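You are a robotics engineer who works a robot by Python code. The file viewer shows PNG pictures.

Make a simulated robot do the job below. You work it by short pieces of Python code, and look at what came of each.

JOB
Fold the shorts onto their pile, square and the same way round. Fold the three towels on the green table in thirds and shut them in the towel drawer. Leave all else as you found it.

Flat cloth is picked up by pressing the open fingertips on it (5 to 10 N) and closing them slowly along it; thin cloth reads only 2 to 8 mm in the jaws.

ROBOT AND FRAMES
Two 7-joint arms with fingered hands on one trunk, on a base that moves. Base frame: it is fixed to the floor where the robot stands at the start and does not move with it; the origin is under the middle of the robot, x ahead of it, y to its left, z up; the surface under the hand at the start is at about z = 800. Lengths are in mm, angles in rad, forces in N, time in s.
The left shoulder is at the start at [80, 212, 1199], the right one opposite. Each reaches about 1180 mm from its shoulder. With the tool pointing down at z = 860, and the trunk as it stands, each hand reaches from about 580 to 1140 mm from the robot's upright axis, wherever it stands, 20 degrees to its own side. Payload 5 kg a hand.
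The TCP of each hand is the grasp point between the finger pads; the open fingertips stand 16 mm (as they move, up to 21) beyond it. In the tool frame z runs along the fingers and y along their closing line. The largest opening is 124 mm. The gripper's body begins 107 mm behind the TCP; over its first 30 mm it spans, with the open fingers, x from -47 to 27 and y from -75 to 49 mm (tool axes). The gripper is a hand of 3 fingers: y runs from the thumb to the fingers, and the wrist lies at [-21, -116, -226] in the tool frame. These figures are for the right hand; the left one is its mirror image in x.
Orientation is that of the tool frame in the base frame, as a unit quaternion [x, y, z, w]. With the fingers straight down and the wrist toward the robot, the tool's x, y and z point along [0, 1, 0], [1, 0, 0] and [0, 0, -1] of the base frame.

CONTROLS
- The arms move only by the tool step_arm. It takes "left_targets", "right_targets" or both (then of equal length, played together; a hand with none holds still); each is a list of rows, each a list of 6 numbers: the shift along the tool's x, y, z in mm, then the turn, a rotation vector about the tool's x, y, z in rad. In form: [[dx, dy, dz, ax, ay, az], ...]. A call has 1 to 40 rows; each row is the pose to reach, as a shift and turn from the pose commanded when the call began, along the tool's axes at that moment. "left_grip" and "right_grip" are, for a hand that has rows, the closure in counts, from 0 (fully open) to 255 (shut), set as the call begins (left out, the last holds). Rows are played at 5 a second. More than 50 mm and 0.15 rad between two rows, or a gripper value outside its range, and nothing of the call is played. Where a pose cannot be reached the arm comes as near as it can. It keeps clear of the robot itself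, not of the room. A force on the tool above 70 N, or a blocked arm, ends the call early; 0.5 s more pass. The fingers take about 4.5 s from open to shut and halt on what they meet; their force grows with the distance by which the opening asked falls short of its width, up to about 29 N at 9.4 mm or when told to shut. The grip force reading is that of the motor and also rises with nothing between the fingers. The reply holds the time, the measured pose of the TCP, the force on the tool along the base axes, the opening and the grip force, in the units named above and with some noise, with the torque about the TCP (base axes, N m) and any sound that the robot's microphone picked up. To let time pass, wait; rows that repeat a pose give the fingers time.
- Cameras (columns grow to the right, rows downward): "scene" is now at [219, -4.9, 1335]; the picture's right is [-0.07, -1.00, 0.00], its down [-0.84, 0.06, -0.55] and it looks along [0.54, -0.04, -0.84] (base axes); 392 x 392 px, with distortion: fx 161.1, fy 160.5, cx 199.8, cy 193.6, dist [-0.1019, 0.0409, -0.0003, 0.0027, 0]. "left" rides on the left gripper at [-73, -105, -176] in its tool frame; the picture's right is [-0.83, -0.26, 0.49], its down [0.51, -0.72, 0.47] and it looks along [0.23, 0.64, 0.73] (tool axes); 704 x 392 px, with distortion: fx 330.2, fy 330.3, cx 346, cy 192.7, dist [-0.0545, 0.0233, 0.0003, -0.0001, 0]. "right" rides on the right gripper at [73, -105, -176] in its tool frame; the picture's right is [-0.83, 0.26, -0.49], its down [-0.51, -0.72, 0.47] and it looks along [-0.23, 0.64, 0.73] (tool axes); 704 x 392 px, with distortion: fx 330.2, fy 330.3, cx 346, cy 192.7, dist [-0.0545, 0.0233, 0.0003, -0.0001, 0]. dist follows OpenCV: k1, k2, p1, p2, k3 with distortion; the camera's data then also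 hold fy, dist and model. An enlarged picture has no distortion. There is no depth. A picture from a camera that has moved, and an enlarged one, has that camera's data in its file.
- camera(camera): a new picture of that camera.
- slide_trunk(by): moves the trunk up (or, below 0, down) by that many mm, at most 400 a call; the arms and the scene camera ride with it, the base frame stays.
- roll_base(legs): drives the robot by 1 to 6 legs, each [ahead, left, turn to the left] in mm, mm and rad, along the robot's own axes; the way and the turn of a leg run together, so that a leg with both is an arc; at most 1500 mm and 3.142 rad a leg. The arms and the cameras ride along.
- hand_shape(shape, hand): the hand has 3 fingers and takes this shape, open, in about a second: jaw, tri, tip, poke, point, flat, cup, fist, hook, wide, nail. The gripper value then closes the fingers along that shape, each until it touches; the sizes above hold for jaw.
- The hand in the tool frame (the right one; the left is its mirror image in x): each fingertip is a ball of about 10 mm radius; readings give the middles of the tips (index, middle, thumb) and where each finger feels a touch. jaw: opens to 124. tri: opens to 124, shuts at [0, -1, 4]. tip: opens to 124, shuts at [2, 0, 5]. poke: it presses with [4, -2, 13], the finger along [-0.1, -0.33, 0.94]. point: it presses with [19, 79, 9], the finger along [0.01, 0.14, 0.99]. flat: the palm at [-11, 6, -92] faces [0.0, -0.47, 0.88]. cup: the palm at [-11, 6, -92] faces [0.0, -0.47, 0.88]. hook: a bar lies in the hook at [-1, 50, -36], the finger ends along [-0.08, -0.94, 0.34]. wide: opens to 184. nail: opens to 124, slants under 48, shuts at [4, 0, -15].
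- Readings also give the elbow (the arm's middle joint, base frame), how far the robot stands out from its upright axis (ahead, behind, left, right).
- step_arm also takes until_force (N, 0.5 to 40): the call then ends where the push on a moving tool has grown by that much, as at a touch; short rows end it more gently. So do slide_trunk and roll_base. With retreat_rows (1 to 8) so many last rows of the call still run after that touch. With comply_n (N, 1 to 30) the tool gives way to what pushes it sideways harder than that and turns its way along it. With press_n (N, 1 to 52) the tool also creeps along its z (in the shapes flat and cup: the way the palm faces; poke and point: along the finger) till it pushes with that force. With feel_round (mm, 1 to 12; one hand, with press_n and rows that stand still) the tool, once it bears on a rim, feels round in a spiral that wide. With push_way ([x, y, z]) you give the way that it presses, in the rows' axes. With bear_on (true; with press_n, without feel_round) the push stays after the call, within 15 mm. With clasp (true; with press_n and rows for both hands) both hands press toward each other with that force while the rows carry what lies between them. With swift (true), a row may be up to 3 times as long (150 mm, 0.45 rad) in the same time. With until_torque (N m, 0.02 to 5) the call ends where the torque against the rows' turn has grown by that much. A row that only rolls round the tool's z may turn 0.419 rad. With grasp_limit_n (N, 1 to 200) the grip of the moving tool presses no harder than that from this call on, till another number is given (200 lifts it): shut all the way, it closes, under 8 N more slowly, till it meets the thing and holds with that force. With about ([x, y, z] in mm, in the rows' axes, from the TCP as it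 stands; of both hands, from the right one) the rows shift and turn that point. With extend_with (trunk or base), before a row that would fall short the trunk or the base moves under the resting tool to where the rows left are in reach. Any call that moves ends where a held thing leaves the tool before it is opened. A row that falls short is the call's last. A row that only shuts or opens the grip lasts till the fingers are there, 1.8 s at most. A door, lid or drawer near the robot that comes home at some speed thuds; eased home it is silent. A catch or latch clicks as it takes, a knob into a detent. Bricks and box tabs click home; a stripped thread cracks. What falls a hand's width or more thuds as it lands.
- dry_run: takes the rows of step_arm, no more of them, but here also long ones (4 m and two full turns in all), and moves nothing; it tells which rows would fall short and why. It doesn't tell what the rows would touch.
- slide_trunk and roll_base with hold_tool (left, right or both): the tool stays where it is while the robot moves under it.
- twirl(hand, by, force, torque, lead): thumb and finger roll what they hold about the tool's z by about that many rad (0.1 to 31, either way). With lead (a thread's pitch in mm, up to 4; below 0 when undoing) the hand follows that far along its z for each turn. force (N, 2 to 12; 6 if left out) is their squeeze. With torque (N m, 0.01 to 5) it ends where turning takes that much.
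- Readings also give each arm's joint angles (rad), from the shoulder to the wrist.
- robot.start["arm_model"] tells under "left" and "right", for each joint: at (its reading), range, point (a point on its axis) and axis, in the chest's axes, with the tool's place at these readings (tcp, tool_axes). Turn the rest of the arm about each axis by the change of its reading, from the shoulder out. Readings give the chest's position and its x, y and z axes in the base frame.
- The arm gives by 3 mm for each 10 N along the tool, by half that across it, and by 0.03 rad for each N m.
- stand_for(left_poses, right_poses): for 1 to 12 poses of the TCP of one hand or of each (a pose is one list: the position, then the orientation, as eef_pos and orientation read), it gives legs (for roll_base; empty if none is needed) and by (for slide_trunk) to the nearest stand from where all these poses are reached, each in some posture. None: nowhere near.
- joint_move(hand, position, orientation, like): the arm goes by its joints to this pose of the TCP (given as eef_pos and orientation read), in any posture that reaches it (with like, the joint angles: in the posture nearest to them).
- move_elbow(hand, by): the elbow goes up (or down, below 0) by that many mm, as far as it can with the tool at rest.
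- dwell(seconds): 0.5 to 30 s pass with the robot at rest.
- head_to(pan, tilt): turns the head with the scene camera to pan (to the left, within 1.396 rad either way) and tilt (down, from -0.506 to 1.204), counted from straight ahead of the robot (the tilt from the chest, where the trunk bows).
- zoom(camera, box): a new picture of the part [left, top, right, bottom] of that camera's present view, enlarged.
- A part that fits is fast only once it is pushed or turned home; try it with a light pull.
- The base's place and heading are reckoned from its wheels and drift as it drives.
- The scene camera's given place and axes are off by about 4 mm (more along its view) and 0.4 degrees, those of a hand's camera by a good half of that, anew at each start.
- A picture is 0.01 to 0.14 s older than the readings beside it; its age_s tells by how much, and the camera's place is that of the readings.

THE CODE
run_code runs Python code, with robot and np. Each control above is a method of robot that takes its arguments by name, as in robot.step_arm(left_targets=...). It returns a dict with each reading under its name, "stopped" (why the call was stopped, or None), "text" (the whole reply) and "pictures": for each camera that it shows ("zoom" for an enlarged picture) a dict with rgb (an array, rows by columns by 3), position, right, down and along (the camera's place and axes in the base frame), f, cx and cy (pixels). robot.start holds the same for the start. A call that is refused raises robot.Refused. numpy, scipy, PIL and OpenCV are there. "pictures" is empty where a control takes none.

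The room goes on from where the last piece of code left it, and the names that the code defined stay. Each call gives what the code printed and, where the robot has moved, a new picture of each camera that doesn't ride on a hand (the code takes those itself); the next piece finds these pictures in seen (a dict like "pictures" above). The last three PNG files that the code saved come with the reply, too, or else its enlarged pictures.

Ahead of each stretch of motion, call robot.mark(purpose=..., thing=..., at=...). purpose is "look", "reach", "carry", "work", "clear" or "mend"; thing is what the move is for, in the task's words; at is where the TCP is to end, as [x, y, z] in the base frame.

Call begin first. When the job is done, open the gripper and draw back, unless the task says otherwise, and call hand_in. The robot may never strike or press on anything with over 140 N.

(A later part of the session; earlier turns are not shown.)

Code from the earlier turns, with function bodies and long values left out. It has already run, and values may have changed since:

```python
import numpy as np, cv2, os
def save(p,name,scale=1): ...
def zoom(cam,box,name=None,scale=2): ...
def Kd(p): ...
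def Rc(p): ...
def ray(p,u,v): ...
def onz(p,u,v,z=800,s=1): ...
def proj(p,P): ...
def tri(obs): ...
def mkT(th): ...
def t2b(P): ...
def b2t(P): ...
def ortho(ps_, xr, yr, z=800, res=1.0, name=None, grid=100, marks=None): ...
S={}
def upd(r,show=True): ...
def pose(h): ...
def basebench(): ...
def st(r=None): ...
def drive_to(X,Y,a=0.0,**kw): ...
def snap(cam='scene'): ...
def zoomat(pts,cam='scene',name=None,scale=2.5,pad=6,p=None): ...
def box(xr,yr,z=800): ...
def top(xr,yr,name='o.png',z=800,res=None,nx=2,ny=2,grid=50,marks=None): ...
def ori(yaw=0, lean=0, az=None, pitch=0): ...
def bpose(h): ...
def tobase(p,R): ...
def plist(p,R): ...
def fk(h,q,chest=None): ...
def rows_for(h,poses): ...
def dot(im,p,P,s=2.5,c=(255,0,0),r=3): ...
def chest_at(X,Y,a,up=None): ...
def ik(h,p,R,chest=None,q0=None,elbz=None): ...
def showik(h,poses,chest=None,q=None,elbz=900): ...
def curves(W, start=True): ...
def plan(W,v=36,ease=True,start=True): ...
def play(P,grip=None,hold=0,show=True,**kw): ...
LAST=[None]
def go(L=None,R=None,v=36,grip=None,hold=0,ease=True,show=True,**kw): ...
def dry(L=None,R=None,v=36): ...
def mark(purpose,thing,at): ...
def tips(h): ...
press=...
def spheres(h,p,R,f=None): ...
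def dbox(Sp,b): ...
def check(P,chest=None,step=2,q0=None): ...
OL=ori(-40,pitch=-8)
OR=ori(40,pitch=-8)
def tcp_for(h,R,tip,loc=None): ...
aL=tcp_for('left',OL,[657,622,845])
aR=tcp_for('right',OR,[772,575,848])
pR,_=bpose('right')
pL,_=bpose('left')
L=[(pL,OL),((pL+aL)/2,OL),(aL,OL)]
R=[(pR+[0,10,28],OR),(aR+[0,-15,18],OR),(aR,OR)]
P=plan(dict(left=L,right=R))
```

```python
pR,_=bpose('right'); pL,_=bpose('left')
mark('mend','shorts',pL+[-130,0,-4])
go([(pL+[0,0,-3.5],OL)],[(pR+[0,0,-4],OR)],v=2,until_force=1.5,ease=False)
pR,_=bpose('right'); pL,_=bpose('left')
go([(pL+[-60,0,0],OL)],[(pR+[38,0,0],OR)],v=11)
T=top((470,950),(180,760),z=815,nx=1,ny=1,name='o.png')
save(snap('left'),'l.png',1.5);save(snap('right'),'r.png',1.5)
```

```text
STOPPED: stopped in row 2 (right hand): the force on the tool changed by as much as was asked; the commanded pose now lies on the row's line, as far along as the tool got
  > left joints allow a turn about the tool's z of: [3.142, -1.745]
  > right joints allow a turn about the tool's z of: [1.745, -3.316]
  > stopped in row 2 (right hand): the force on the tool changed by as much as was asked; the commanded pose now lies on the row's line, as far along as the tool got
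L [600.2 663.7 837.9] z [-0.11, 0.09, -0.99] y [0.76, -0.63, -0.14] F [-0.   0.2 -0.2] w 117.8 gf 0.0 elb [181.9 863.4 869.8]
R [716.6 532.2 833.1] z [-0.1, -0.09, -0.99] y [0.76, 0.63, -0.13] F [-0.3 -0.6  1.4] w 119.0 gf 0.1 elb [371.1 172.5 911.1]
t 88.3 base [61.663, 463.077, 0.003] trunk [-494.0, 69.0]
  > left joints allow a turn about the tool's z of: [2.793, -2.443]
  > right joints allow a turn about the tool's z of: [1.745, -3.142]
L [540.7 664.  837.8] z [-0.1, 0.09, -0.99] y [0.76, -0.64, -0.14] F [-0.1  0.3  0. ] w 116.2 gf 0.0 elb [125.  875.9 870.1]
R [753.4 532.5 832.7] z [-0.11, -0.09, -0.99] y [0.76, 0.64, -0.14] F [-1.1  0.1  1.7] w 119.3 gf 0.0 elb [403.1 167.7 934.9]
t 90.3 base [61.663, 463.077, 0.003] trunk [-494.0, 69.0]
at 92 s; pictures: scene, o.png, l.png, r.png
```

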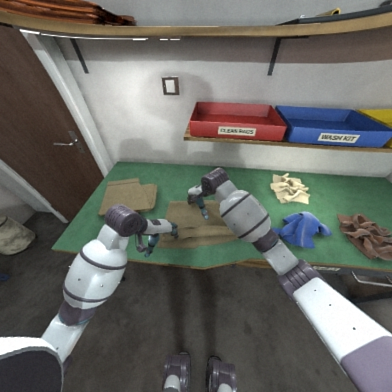

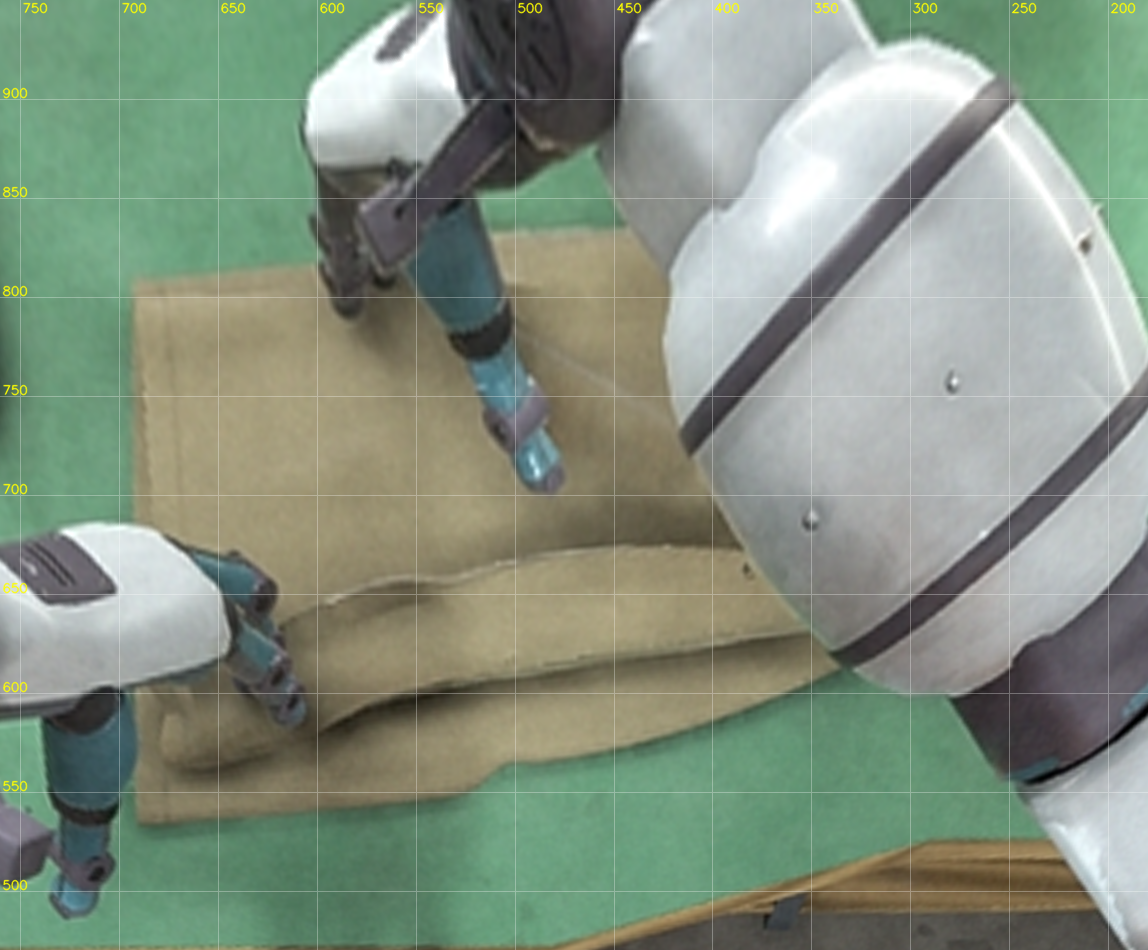

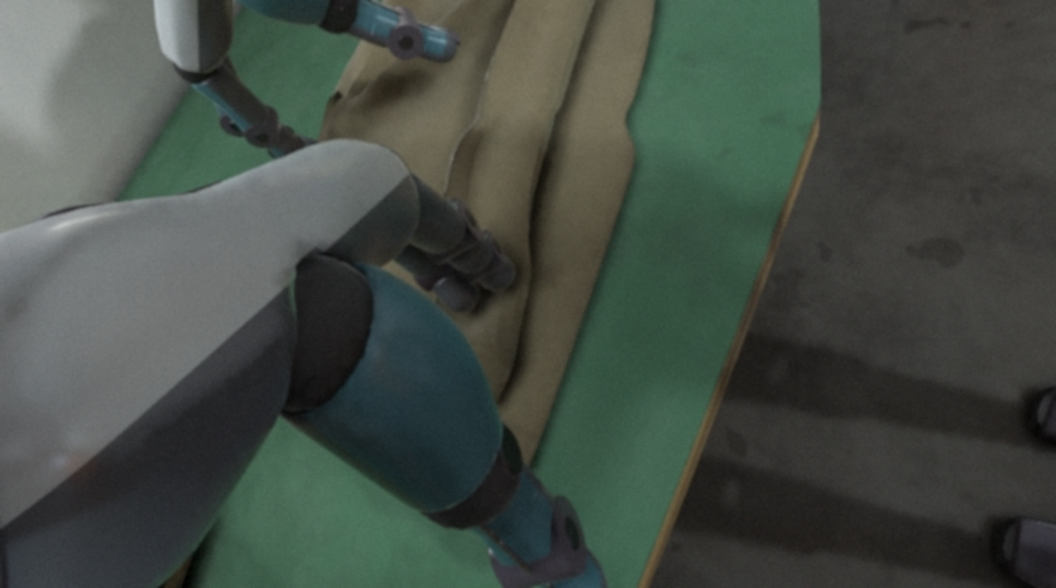

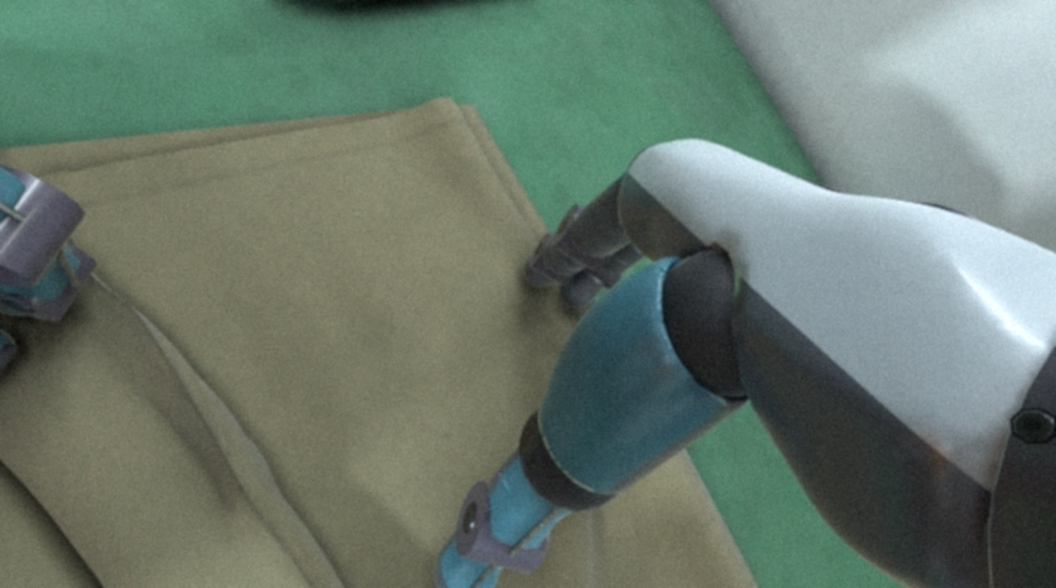

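```python
pL,_=bpose('left')
go([(pL+[-35,0,-1.5],OL),(pL+[-70,0,-3],OL)],None,v=11)
T=top((470,950),(180,760),z=815,nx=1,ny=1,name='o.png')
save(snap('left'),'l.png',1.5);save(snap('right'),'r.png',1.5)
```

```text
> left joints allow a turn about the tool's z of: [4.014, -1.222]
L [470.8 664.6 834.9] z [-0.11, 0.09, -0.99] y [0.76, -0.64, -0.14] F [ 0.   0.1 -0.3] w 117.2 gf 0.1 elb [ 53.8 884.5 877.1]
R [754.3 532.4 832.9] z [-0.11, -0.09, -0.99] y [0.76, 0.64, -0.14] F [ 0.4 -0.4  1.2] w 119.3 gf 0.1 elb [403.6 168.8 934.8]
t 96.2 base [61.663, 463.077, 0.003] trunk [-494.0, 69.0]
at 98 s; pictures: scene, o.png, l.png, r.png
```

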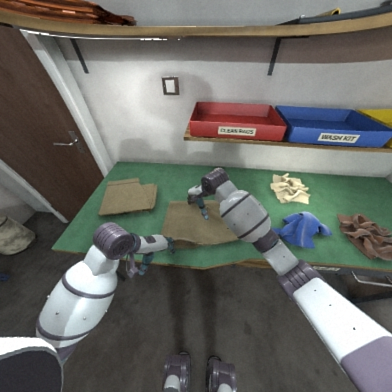

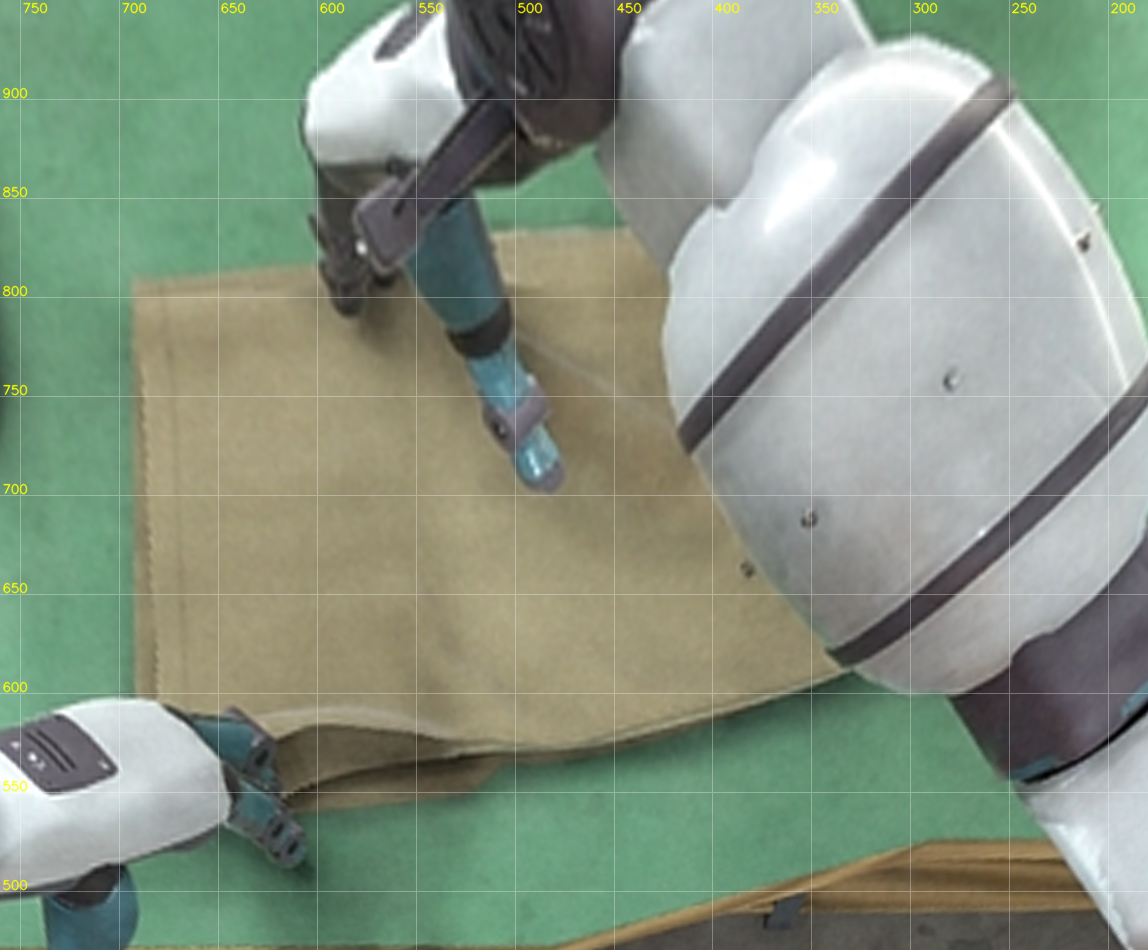

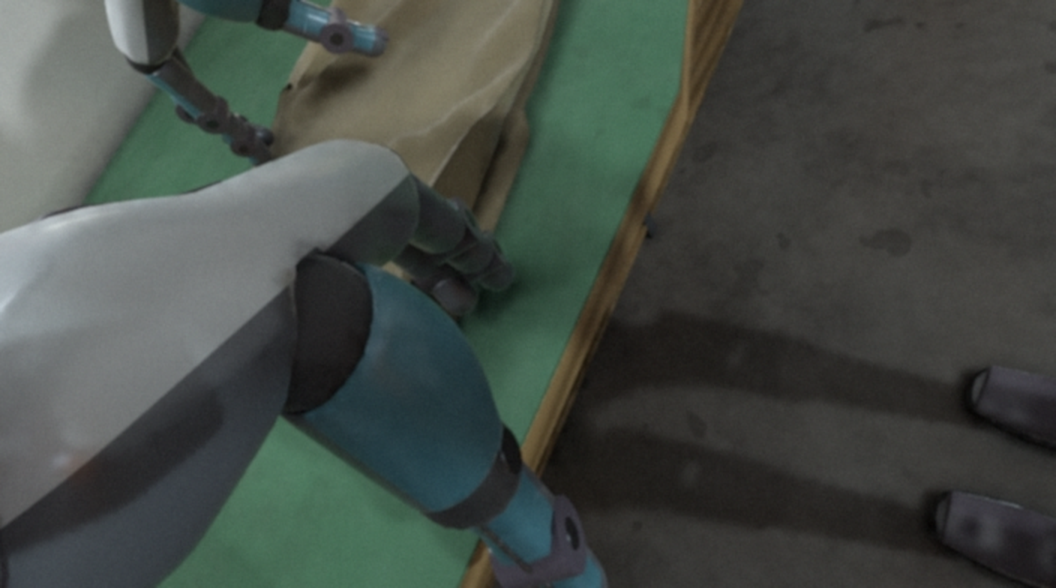

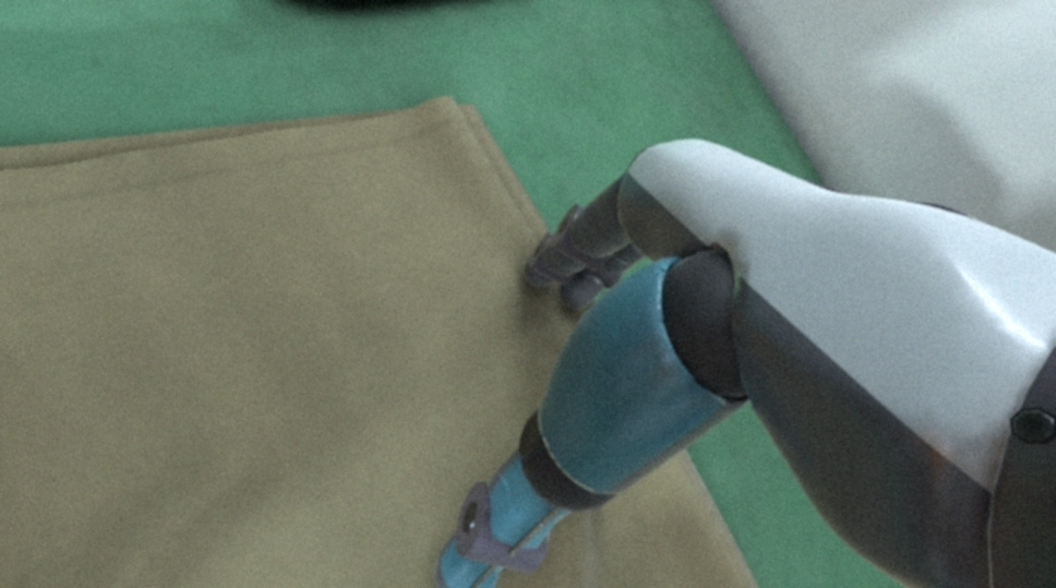

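```python
pL,_=bpose('left'); pR,_=bpose('right')
go([(pL+[-22,0,-2],OL)],None,v=11,show=False)
pL,_=bpose('left')
mark('reach','shorts',[815,472,850])
L=[(pL+[0,8,35],OL),([560,760,915],ori(-20)),([640,770,925],ori(-10))]
R=[(pR+[0,-2,35],OR),([660,380,900],ori(25)),([600,300,905],ori(15))]
P=plan(dict(left=L,right=R)); check(P)
if dry(L,R):
    play(P,grip=130)
    T=top((470,950),(180,760),z=812,nx=1,ny=1,name='o.png')
    save(snap('left'),'l.png',1.5);save(snap('right'),'r.png',1.5)
```

```text
left ik err 2.0 margin 0.00 end elbow [187.  881.6 878.6]
right ik err 0.0 margin 0.16 end elbow [207.1 -17.2 922.9]
   ('left', 'table2') (58, 'row', 0, 'sph', 3)
   ('right', 'table') (58, 'row', 0, 'sph', 3)
   ('right', 'table2') (58, 'row', 0, 'sph', 3)
   arms apart 180
dry 10 rows: left hand would fall short: row 2, 3 (row 2: joint 4 at its end (1 is at the shoulder); short by 10.0 mm and 0.017 rad; another posture of the arm reaches the last pose; with extend_with the robot looks for a place from which the rows are in reach)
at 102 s; pictures: scene
```

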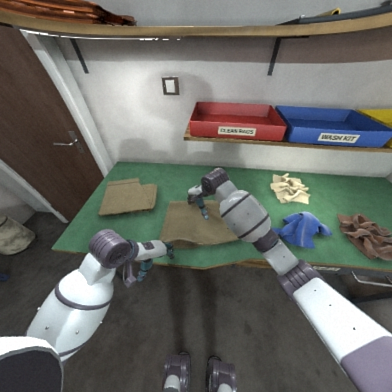

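```python
L=[(pL+[6,30,22],ori(-45,pitch=-6)),([560,770,890],ori(-30)),([640,790,905],ori(-15))]
R=[(pR+[0,-2,35],OR),([680,380,895],ori(25)),([620,290,900],ori(15))]
P=plan(dict(left=L,right=R)); check(P)
if dry(L,R):
    play(P,grip=130)
    T=top((470,950),(180,760),z=812,nx=1,ny=1,name='o.png')
    save(snap('left'),'l.png',1.5);save(snap('right'),'r.png',1.5)
```

```text
left ik err 0.1 margin 0.05 end elbow [170.4 895.5 882.8]
right ik err 0.0 margin 0.21 end elbow [214.  -18.8 925.8]
   ('left', 'table') (59, 'row', 0, 'sph', 3)
   ('left', 'table2') (49, 'row', 0, 'sph', 3)
   ('right', 'table') (57, 'row', 0, 'sph', 3)
   ('right', 'table2') (57, 'row', 0, 'sph', 3)
   arms apart 190
dry 10 rows: every row is in reach
  > left joints allow a turn about the tool's z of: [3.665, -2.269]
  > right joints allow a turn about the tool's z of: [0.873, -4.014]
L [640.8 789.  905.5] z [0.0, -0.0, -1.0] y [0.97, -0.26, 0.0] F [ 0.4  0.2 -0.7] w 60.1 gf 0.0 elb [170.3 896.1 884. ]
R [621.9 288.8 899.9] z [-0.0, 0.0, -1.0] y [0.97, 0.26, -0.0] F [ 0.2 -0.4  0.1] w 60.5 gf 0.0 elb [216.2 -24.9 931.9]
t 106.2 base [61.705, 463.168, 0.003] trunk [-494.0, 69.0]
at 106 s; pictures: scene, o.png, l.png, r.png
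```

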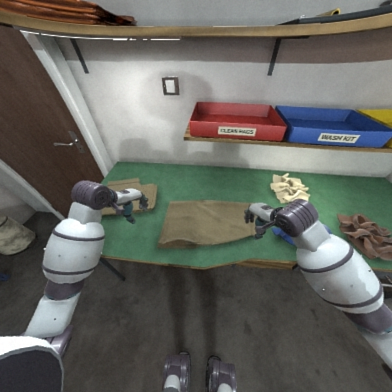

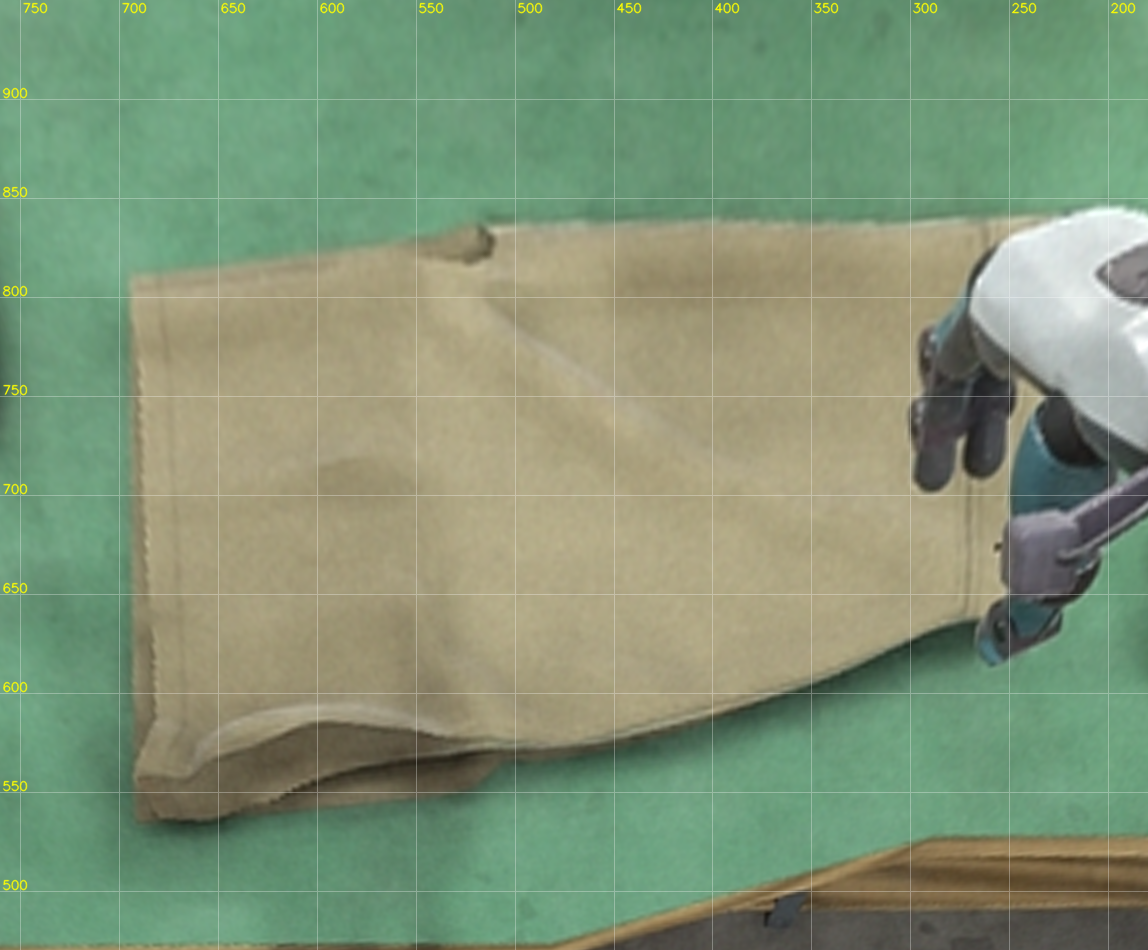

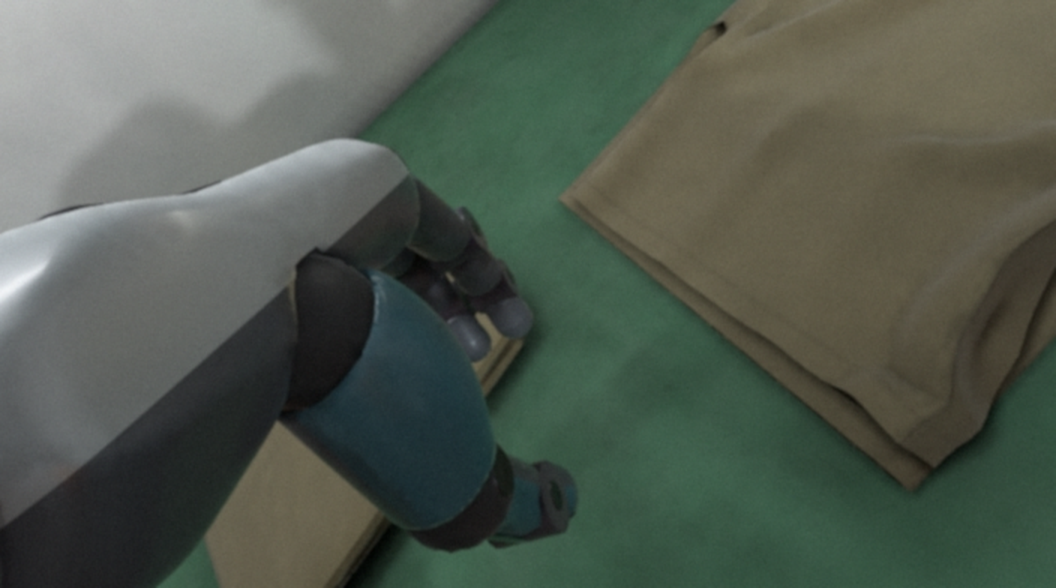

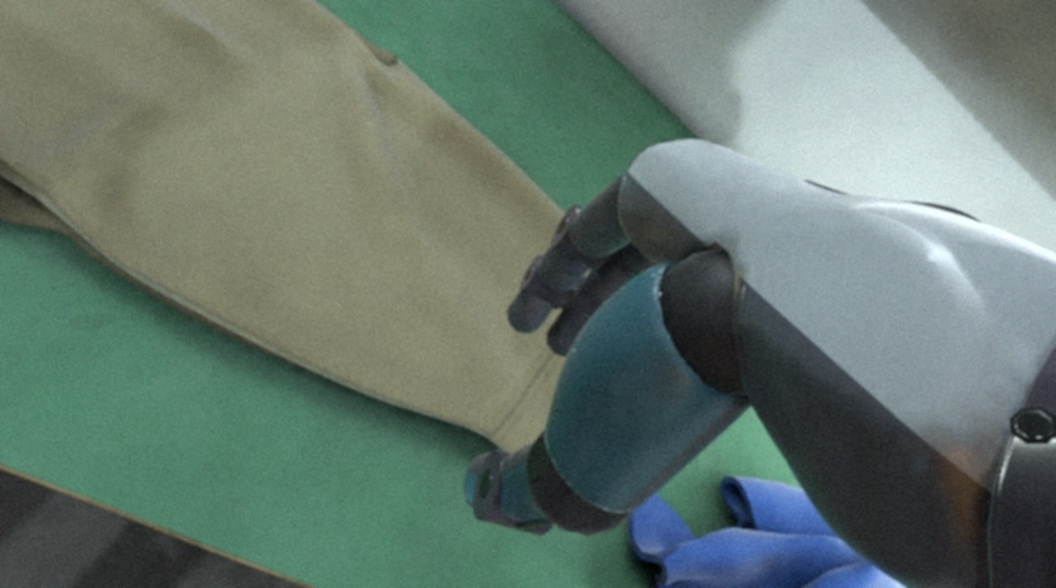

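```python
U=np.array([np.cos(np.radians(15.3)),np.sin(np.radians(15.3)),0]); V=np.array([-U[1],U[0],0])
fL=np.array([695,1019,0.]); fR=fL-193*V
showik('left',[([815,472,815],ori(-5)),([760,560,1085],ori(30,30,-60))])
showik('right',[([588,472,815],ori(5)),([595,465,1085],ori(30,30,-60))])
for b in [(62,463,45),(120,560,40),(120,650,30),(60,700,20)]:
    print('base',b); ch=chest_at(*b)
    for h,f in(('left',fL),('right',fR)):
        showik(h,[(f+250*U+[0,0,1075],ori(105,40,15)),(f+[0,0,850],ori(105,30,15)),(f+[0,0,850],ori(105,0,15))],ch)
```

```text
l [815, 472, 815] err 0.0 minmargin 0.45 j2 q [0.76, 0.05, -0.43, 1.67, -0.0, -1.42, 0.36] elb [331.0, 687.0, 881.0] wr [702.0, 503.0, 1040.0]
l [760, 560, 1085] err 0.0 minmargin 0.18 j6 q [0.81, -0.2, -0.03, 2.19, -0.16, -1.83, 0.64] elb [350.0, 580.0, 902.0] wr [594.0, 616.0, 1270.0]
r [588, 472, 815] err 0.0 minmargin 0.33 j4 q [0.65, 0.42, -0.86, 2.19, 0.02, -1.6, 0.86] elb [262.0, 85.0, 884.0] wr [475.0, 441.0, 1040.0]
r [595, 465, 1085] err 0.2 minmargin 0.00 j6 q [0.66, -0.31, -0.53, 2.38, -0.6, -2.0, -0.62] elb [277.0, 419.0, 888.0] wr [448.0, 489.0, 1291.0]
base (62, 463, 45)
l [936.0, 1085.0, 1075.0] err 0.2 minmargin 0.11 j2 q [1.69, -0.29, -0.93, 0.47, 0.04, -1.18, 2.07] elb [376.0, 846.0, 1221.0] wr [810.0, 931.0, 1234.0]
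l [695.0, 1019.0, 850.0] err 0.0 minmargin 0.41 j6 q [1.18, 0.18, -1.07, 1.43, -0.01, -1.6, 2.16] elb [163.0, 943.0, 995.0] wr [598.0, 873.0, 1035.0]
l [695.0, 1019.0, 850.0] err 0.0 minmargin 0.18 j6 q [1.42, 0.03, -1.2, 1.05, 0.35, -1.83, 1.89] elb [263.0, 935.0, 1086.0] wr [704.0, 902.0, 1076.0]
r [987.0, 899.0, 1075.0] err 0.0 minmargin 0.88 j6 q [1.28, 0.58, -0.45, 1.34, 0.88, -1.12, -1.03] elb [665.0, 416.0, 1086.0] wr [893.0, 754.0, 1261.0]
r [746.0, 833.0, 850.0] err 0.0 minmargin 0.67 j4 q [0.72, 0.6, -0.42, 1.84, 0.67, -1.08, -0.7] elb [551.0, 290.0, 943.0] wr [685.0, 697.0, 1056.0]
r [746.0, 833.0, 850.0] err 0.0 minmargin 0.61 j6 q [0.89, 0.53, -0.36, 1.55, 1.09, -1.4, -0.71] elb [580.0, 356.0, 964.0] wr [796.0, 727.0, 1075.0]
base (120, 560, 40)
l [936.0, 1085.0, 1075.0] err 0.0 minmargin 0.18 j2 q [1.31, -0.22, -0.57, 1.15, -0.41, -1.54, 1.88] elb [402.0, 916.0, 1063.0] wr [810.0, 931.0, 1234.0]
l [695.0, 1019.0, 850.0] err 0.0 minmargin 0.26 j6 q [0.82, 0.12, -0.77, 1.74, -0.38, -1.75, 1.94] elb [183.0, 932.0, 891.0] wr [598.0, 873.0, 1035.0]
l [695.0, 1019.0, 850.0] err 0.1 minmargin 0.08 j6 q [0.85, -0.28, -0.39, 1.45, -0.75, -1.93, 1.31] elb [301.0, 803.0, 920.0] wr [704.0, 902.0, 1075.0]
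r [987.0, 899.0, 1075.0] err 0.0 minmargin 0.83 j6 q [1.15, 0.66, -0.44, 1.63, 0.91, -1.18, -0.94] elb [702.0, 408.0, 1060.0] wr [893.0, 754.0, 1261.0]
r [746.0, 833.0, 850.0] err 0.0 minmargin 0.45 j4 q [0.58, 0.68, -0.42, 2.06, 0.67, -1.09, -0.66] elb [567.0, 285.0, 942.0] wr [685.0, 697.0, 1056.0]
r [746.0, 833.0, 850.0] err 0.0 minmargin 0.62 j6 q [0.76, 0.62, -0.38, 1.8, 1.13, -1.39, -0.64] elb [605.0, 346.0, 953.0] wr [796.0, 727.0, 1075.0]
base (120, 650, 30)
l [936.0, 1085.0, 1075.0] err 0.0 minmargin 0.19 j2 q [1.17, -0.21, -0.43, 1.36, -0.6, -1.67, 1.82] elb [427.0, 943.0, 1013.0] wr [810.0, 931.0, 1234.0]
l [695.0, 1019.0, 850.0] err 0.0 minmargin 0.19 j6 q [0.64, 0.04, -0.63, 1.87, -0.6, -1.82, 1.88] elb [199.0, 941.0, 856.0] wr [598.0, 873.0, 1035.0]
l [695.0, 1019.0, 850.0] err 0.1 minmargin 0.04 j6 q [0.72, -0.33, -0.28, 1.61, -0.93, -1.97, 1.28] elb [307.0, 814.0, 900.0] wr [704.0, 902.0, 1075.0]
r [987.0, 899.0, 1075.0] err 0.0 minmargin 0.79 j6 q [1.17, 0.58, -0.46, 1.64, 0.97, -1.22, -1.04] elb [667.0, 438.0, 1048.0] wr [893.0, 754.0, 1261.0]
r [746.0, 833.0, 850.0] err 0.0 minmargin 0.43 j4 q [0.58, 0.66, -0.44, 2.08, 0.77, -1.1, -0.81] elb [509.0, 308.0, 936.0] wr [685.0, 697.0, 1056.0]
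r [746.0, 833.0, 850.0] err 0.0 minmargin 0.56 j6 q [0.78, 0.59, -0.43, 1.82, 1.18, -1.44, -0.74] elb [563.0, 371.0, 950.0] wr [796.0, 727.0, 1075.0]
base (60, 700, 20)
l [936.0, 1085.0, 1075.0] err 0.0 minmargin 0.22 j2 q [1.21, -0.18, -0.31, 1.29, -0.69, -1.66, 1.85] elb [420.0, 954.0, 1025.0] wr [810.0, 931.0, 1234.0]
l [695.0, 1019.0, 850.0] err 0.0 minmargin 0.20 j6 q [0.64, -0.04, -0.48, 1.8, -0.72, -1.81, 1.88] elb [198.0, 942.0, 857.0] wr [598.0, 873.0, 1035.0]
l [695.0, 1019.0, 850.0] err 0.1 minmargin 0.03 j6 q [0.79, -0.34, -0.15, 1.55, -0.98, -1.98, 1.35] elb [297.0, 838.0, 914.0] wr [704.0, 902.0, 1075.0]
r [987.0, 899.0, 1075.0] err 0.0 minmargin 0.77 j6 q [1.29, 0.38, -0.47, 1.39, 1.01, -1.23, -1.28] elb [590.0, 498.0, 1063.0] wr [893.0, 754.0, 1261.0]
r [746.0, 833.0, 850.0] err 0.0 minmargin 0.61 j4 q [0.71, 0.53, -0.46, 1.9, 0.9, -1.16, -1.07] elb [421.0, 366.0, 923.0] wr [685.0, 697.0, 1056.0]
r [746.0, 833.0, 850.0] err 0.0 minmargin 0.47 j6 q [0.92, 0.44, -0.48, 1.6, 1.19, -1.54, -0.93] elb [490.0, 431.0, 954.0] wr [796.0, 727.0, 1075.0]
at 106 s; pictures: none, as the robot has not moved
```

```python
OL=ori(-3,pitch=-4); OR=ori(5,pitch=5)
L=[([770,560,895],ori(-5)),([814,474,862],OL),([814,472,845],OL)]
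R=[([595,400,885],ori(8)),([586,471,858],OR),([586,472,845],OR)]
P=plan(dict(left=L,right=R)); check(P)
if dry(L,R):
    mark('reach','shorts',[814,472,822])
    play(P,grip=162)
    print(tips('left'),tips('right'),sep='\n')
    pl=snap('left');pr=snap('right')
    save(pl,'l.png',1.5);save(pr,'r.png',1.5)
    ortho([pr],(500,700),(380,580),z=808,res=0.3,name='o.png',grid=25,marks=tips('right'))
```

```text
left ik err 0.0 margin 0.33 end elbow [351.2 667.9 891.3]
right ik err 0.0 margin 0.18 end elbow [220.5 119.5 859.6]
   ('left', 'table') (50, 'row', 11, 'sph', 3)
   ('left', 'table2') (50, 'row', 11, 'sph', 3)
   ('right', 'table') (45, 'row', 11, 'sph', 11)
   ('right', 'table2') (45, 'row', 11, 'sph', 11)
   arms apart -6
dry 12 rows: every row is in reach
  > left joints allow a turn about the tool's z of: [3.665, -0.175]
  > right joints allow a turn about the tool's z of: [0.524, -2.269]
L [814.1 472.4 843.7] z [-0.07, 0.01, -1.0] y [1.0, -0.05, -0.07] F [-0.2  0.4 -0.1] w 46.2 gf 0.1 elb [392.3 760.7 926. ]
R [585.1 472.3 845.4] z [0.08, 0.0, -1.0] y [0.99, 0.09, 0.08] F [ 0.1 -0.4  0.3] w 45.0 gf 0.1 elb [221.7 119.8 858.8]
t 109.0 base [61.663, 463.077, 0.003] trunk [-494.0, 69.0]
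[[845.3 462.7 836. ]
 [846.7 487.1 836.1]
 [779.9 474.3 842.8]]
[[616.8 482.4 842.9]
 [618.8 458.8 844. ]
 [552.3 469.2 839.5]]
at 109 s; pictures: scene, l.png, r.png, o.png
```

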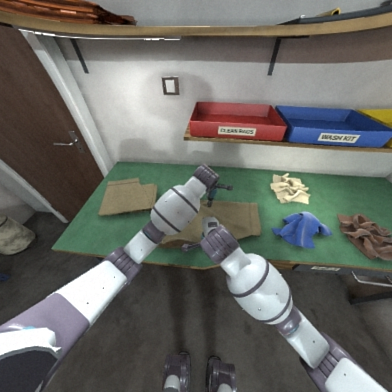

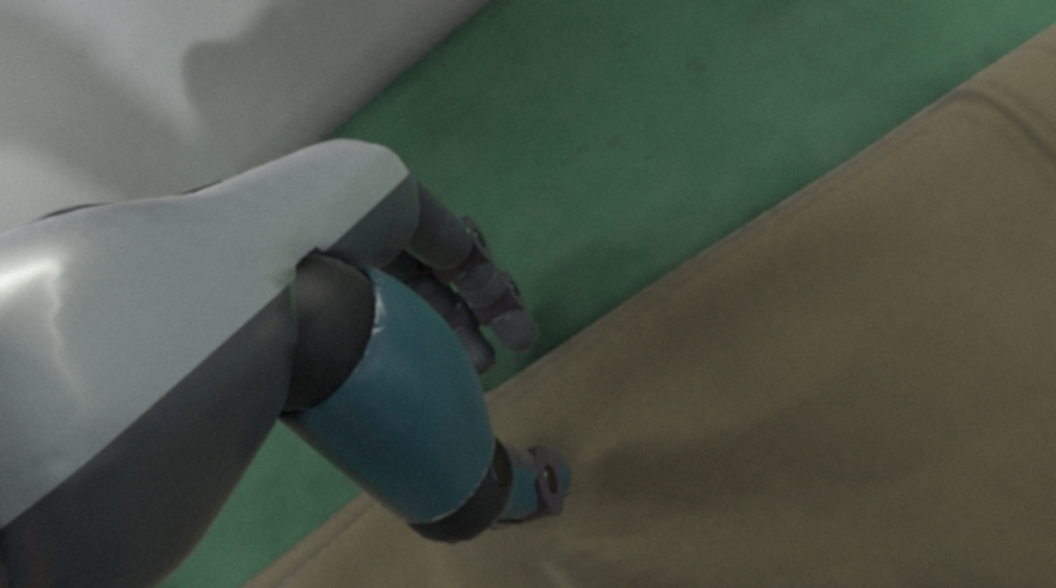

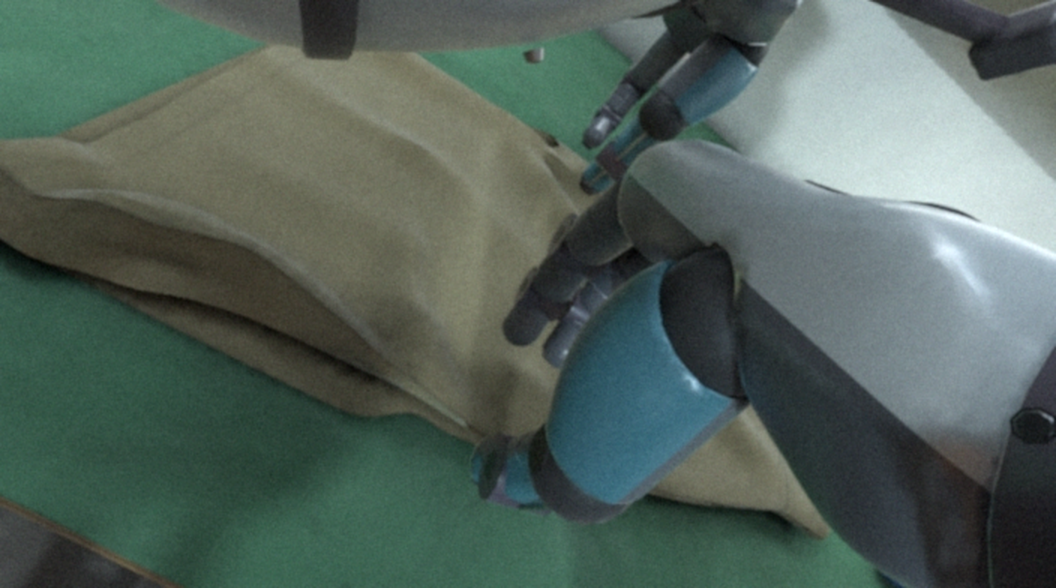

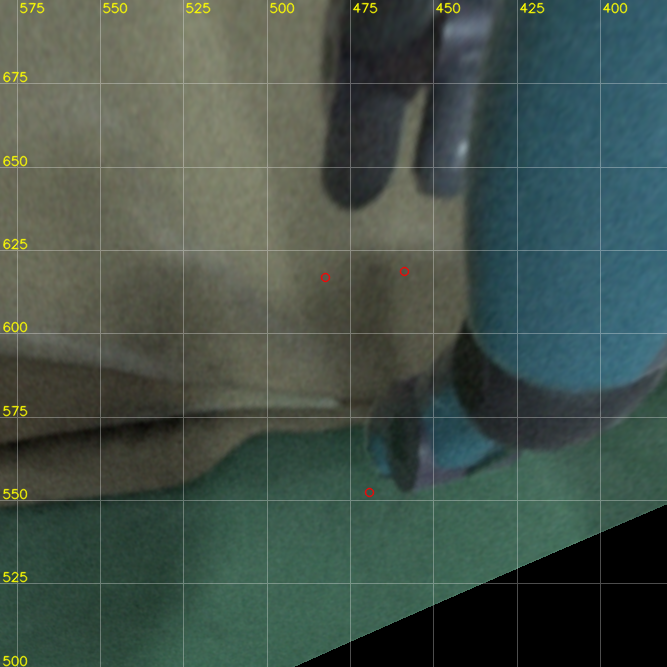

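```python
def realsph(h):
    p,R=bpose(h); return spheres(h,p,R,fk(h,S[h+'_joint angles']))
def gap():
    a,b=realsph('left'),realsph('right'); D=np.linalg.norm(a[:,None,:3]-b[None,:,:3],axis=2)-a[:,None,3]-b[None,:,3]
    return round(D.min()),np.unravel_index(D.argmin(),D.shape)
print(gap())
for z in(812,820): print(b2t(onz(pl,540,358,z=z,s=1.5)),b2t(onz(pl,700,258,z=z,s=1.5)))
```

```text
(30, (np.int64(18), np.int64(8)))
[840.8 465.4 812. ] [840.2 373.7 812. ]
[836.2 463.  820. ] [835.6 374.8 820. ]
at 109 s; pictures: none, as the robot has not moved
```

```python
OL=ori(-14,pitch=-3.5); OR=ori(14,pitch=5.5)
mark('work','shorts',[821,476,820])
go([([821,476,838],OL),([821,476,826],OL)],[([591,470,838],OR),([591,470,826],OR)],v=16,show=False)
r=press(['left','right'],8,8)
print(tips('left'),tips('right'),gap(),sep='\n')
save(snap('left'),'l.png',1.5);save(snap('right'),'r.png',1.5)
```

```text
> left joints allow a turn about the tool's z of: [3.316, -0.524]
  > right joints allow a turn about the tool's z of: [0.698, -1.92]
L [820.9 476.5 823.4] z [-0.05, 0.01, -1.0] y [0.97, -0.24, -0.05] F [0.3 1.1 9.1] w 43.7 gf 0.1 elb [387.8 780.4 927.9]
R [591.2 470.2 822.1] z [0.09, 0.03, -1.0] y [0.97, 0.24, 0.09] F [ 0.5 -1.6  6.6] w 44.6 gf 0.0 elb [220.2  85.3 871. ]
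t 112.9 base [61.663, 463.077, 0.003] trunk [-494.0, 69.0]
[[849.1 459.5 817.2]
 [855.9 484.3 816.2]
 [789.5 484.5 821.7]]
[[620.9 485.3 820. ]
 [626.6 462.3 820.8]
 [559.9 462.7 815.6]]
(61, (np.int64(18), np.int64(8)))
at 113 s; pictures: scene, l.png, r.png
```

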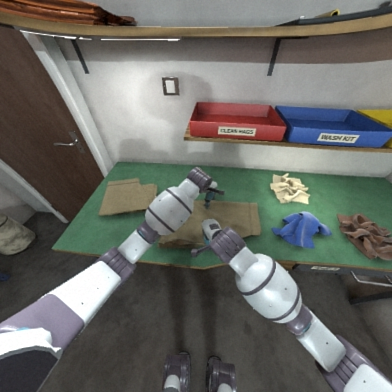

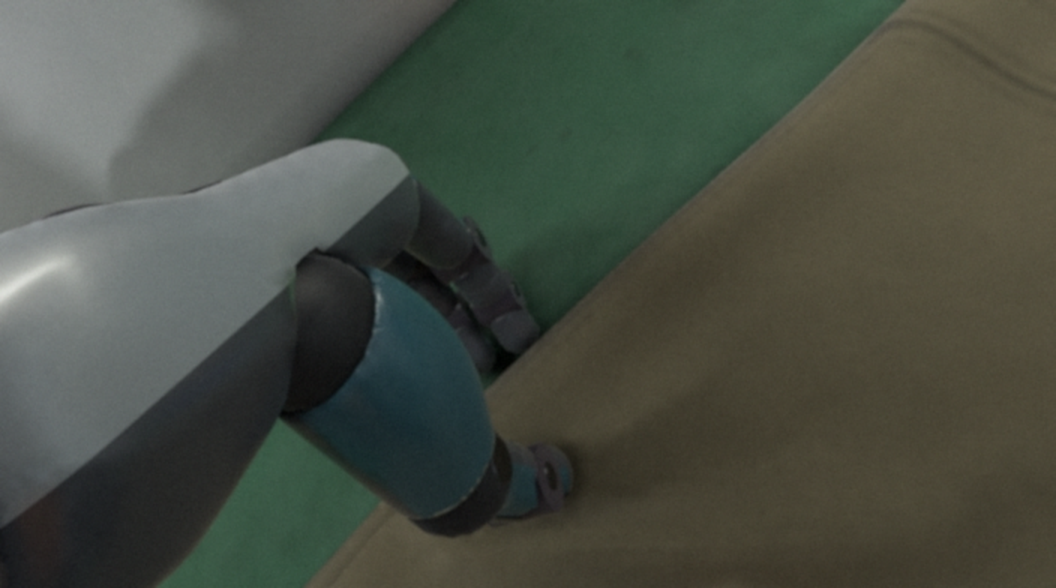

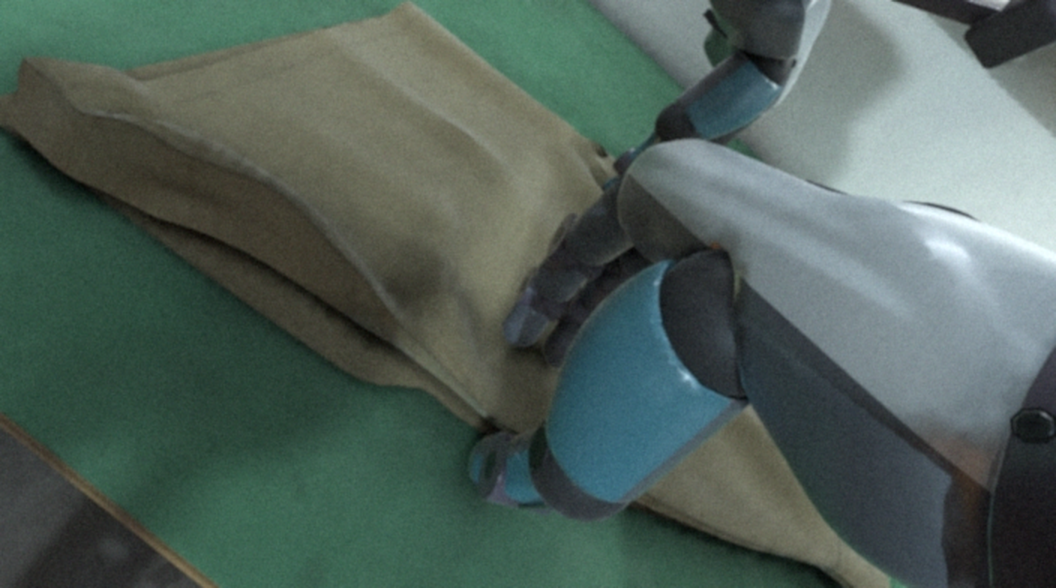

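```python
def pinch(spec,n=8,rows=9,grip=255,**kw):
    # spec {hand:(dy, dpitch_deg)}
    a={}
    for h,(dy,dp) in spec.items():
        a[h+'_targets']=[[0,float(dy*min(1,(i+1)/(rows-2))),0,float(-np.radians(dp)*min(1,(i+1)/(rows-2))),0,0] for i in range(rows)]
        a[h+'_grip']=int(grip)
    r=robot.step_arm(**a,press_n=n,**kw); upd(r); LAST[0]=r; return r
r=pinch(dict(left=(-19,-3),right=(19,3)),8,10)
print(S['left_fingertips'],S['right_fingertips'],tips('left'),tips('right'),gap(),sep='\n')
save(snap('left'),'l.png',1.5);save(snap('right'),'r.png',1.5)
zoomat(box((540,860),(330,640)),name='z1.png');
```

```text
> left joints allow a turn about the tool's z of: [3.316, -0.524]
  > right joints allow a turn about the tool's z of: [0.698, -1.745]
L [802.8 480.1 823.5] z [-0.11, 0.02, -0.99] y [0.96, -0.24, -0.11] F [ 3.5 -0.6  6.2] w 2.8 gf 25.6 elb [385.4 782.5 927. ]
R [609.4 474.6 822.7] z [0.14, 0.04, -0.99] y [0.96, 0.24, 0.15] F [-0.5  0.4  3.1] w 0.0 gf 28.7 elb [221.4  88.  869.9]
t 115.4 base [61.663, 463.077, 0.003] trunk [-494.0, 69.0]
[[-9.6, 11.8, 6.0], [16.2, 8.0, 4.6], [-0.6, -15.7, 3.7]]
[[11.9, 1.2, 3.9], [-16.8, 2.9, 4.1], [0.2, -13.7, 4.0]]
[[811.2 468.1 816.3]
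 [813.9 494.  817.9]
 [787.1 483.4 821.5]]
[[608.3 486.5 819. ]
 [616.9 459.1 819. ]
 [596.8 471.6 816.8]]
(60, (np.int64(18), np.int64(8)))
at 116 s; pictures: scene, l.png, r.png, z1.png
```

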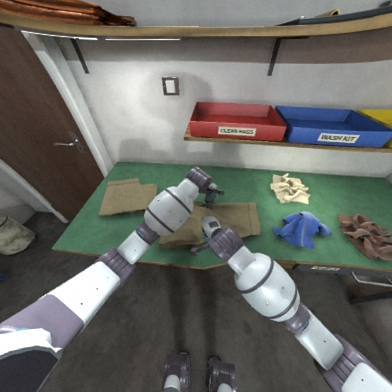

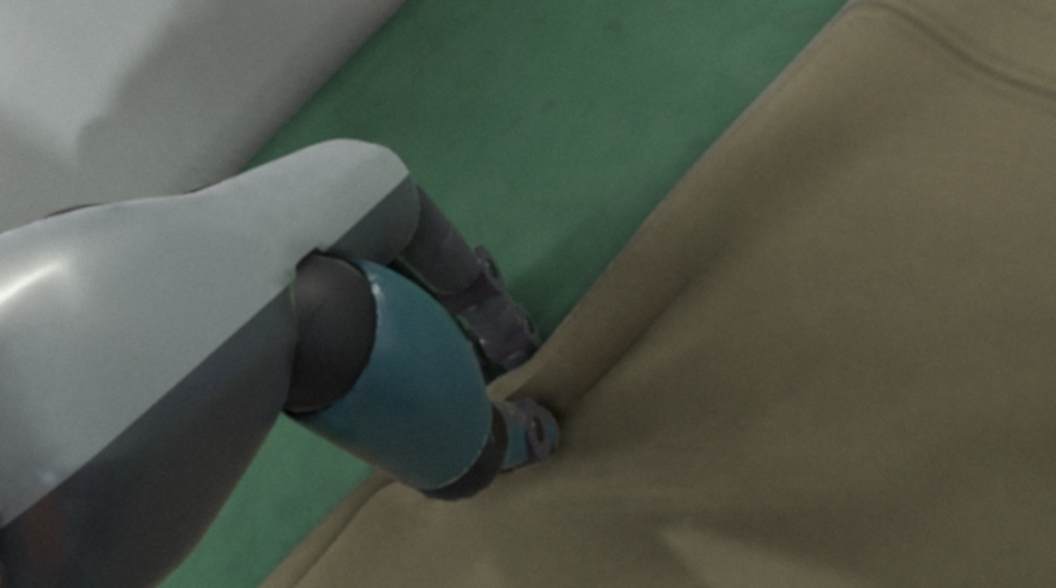

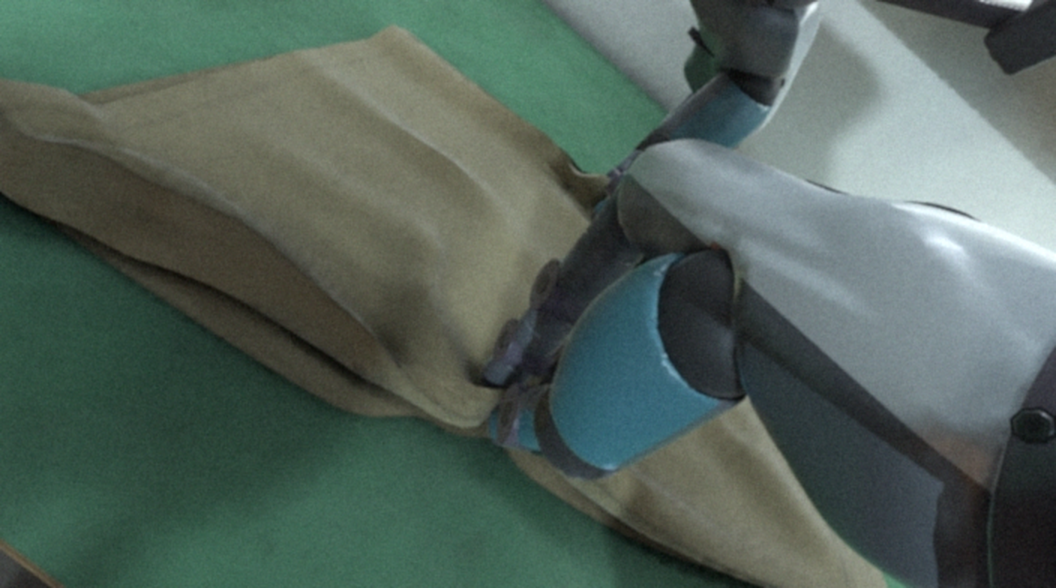

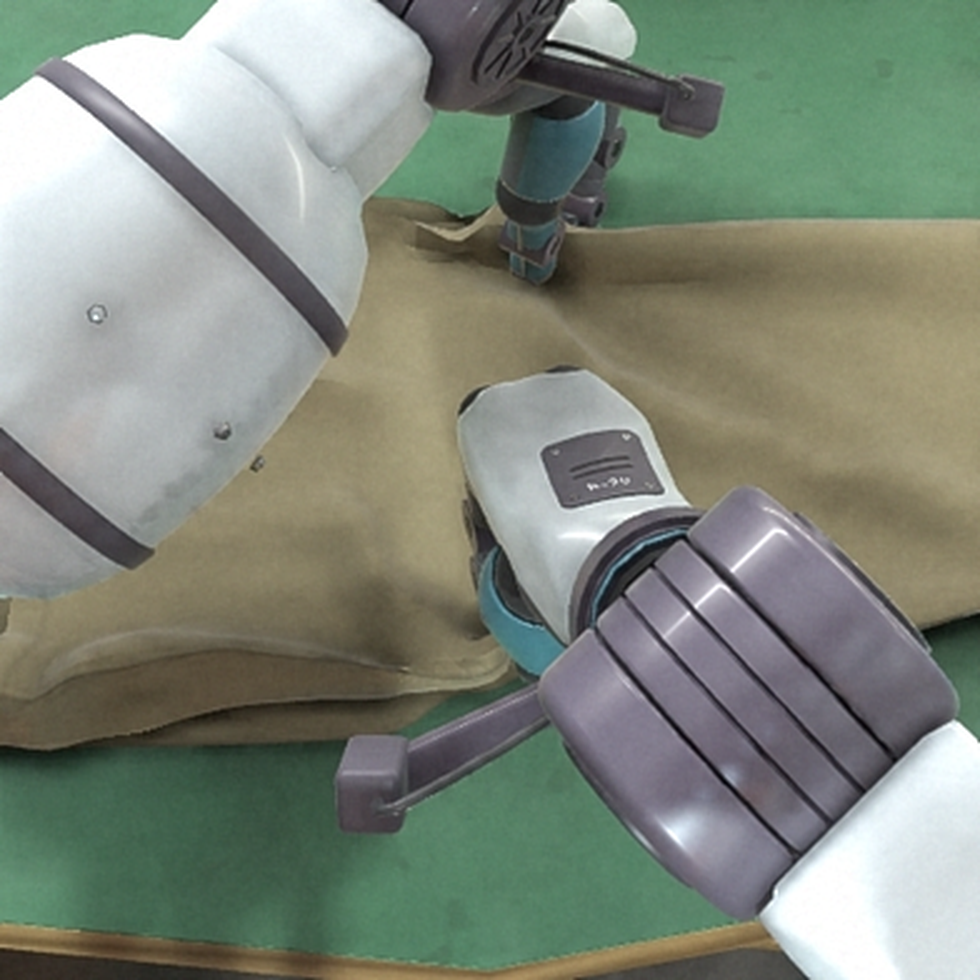

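```python
pL,RL=bpose('left'); pR,RR=bpose('right')
mark('carry','shorts',[760,560,1085])
go([(pL+[0,0,65],ori(-14,pitch=0))],[(pR+[0,0,65],ori(14,pitch=12))],v=14)
print(S['left_fingertips'],S['right_fingertips'],gap(),sep='\n')
save(snap('left'),'l.png',1.5);save(snap('right'),'r.png',1.5)
zoomat(box((520,860),(230,720)),name='z1.png');
```

```text
> left joints allow a turn about the tool's z of: [3.665, -0.349]
  > right joints allow a turn about the tool's z of: [0.698, -1.92]
L [802.1 480.8 883.6] z [-0.01, 0.0, -1.0] y [0.97, -0.25, -0.01] F [-0.9 -0.  -1.4] w 0.0 gf 28.9 elb [387.1 792.9 930.9]
R [610.2 474.9 885.3] z [0.2, 0.05, -0.98] y [0.95, 0.23, 0.21] F [ 0.6 -0.7 -0.6] w 0.0 gf 29.2 elb [236.9  95.3 872.2]
t 117.6 base [61.663, 463.077, 0.003] trunk [-494.0, 69.0]
[[-10.0, 6.6, 5.2], [16.7, 6.7, 4.5], [1.3, -9.7, 1.6]]
[[9.9, 2.1, 5.5], [-16.8, 2.9, 4.1], [-1.1, -13.9, 3.0]]
(57, (np.int64(18), np.int64(6)))
at 118 s; pictures: scene, l.png, r.png, z1.png
```

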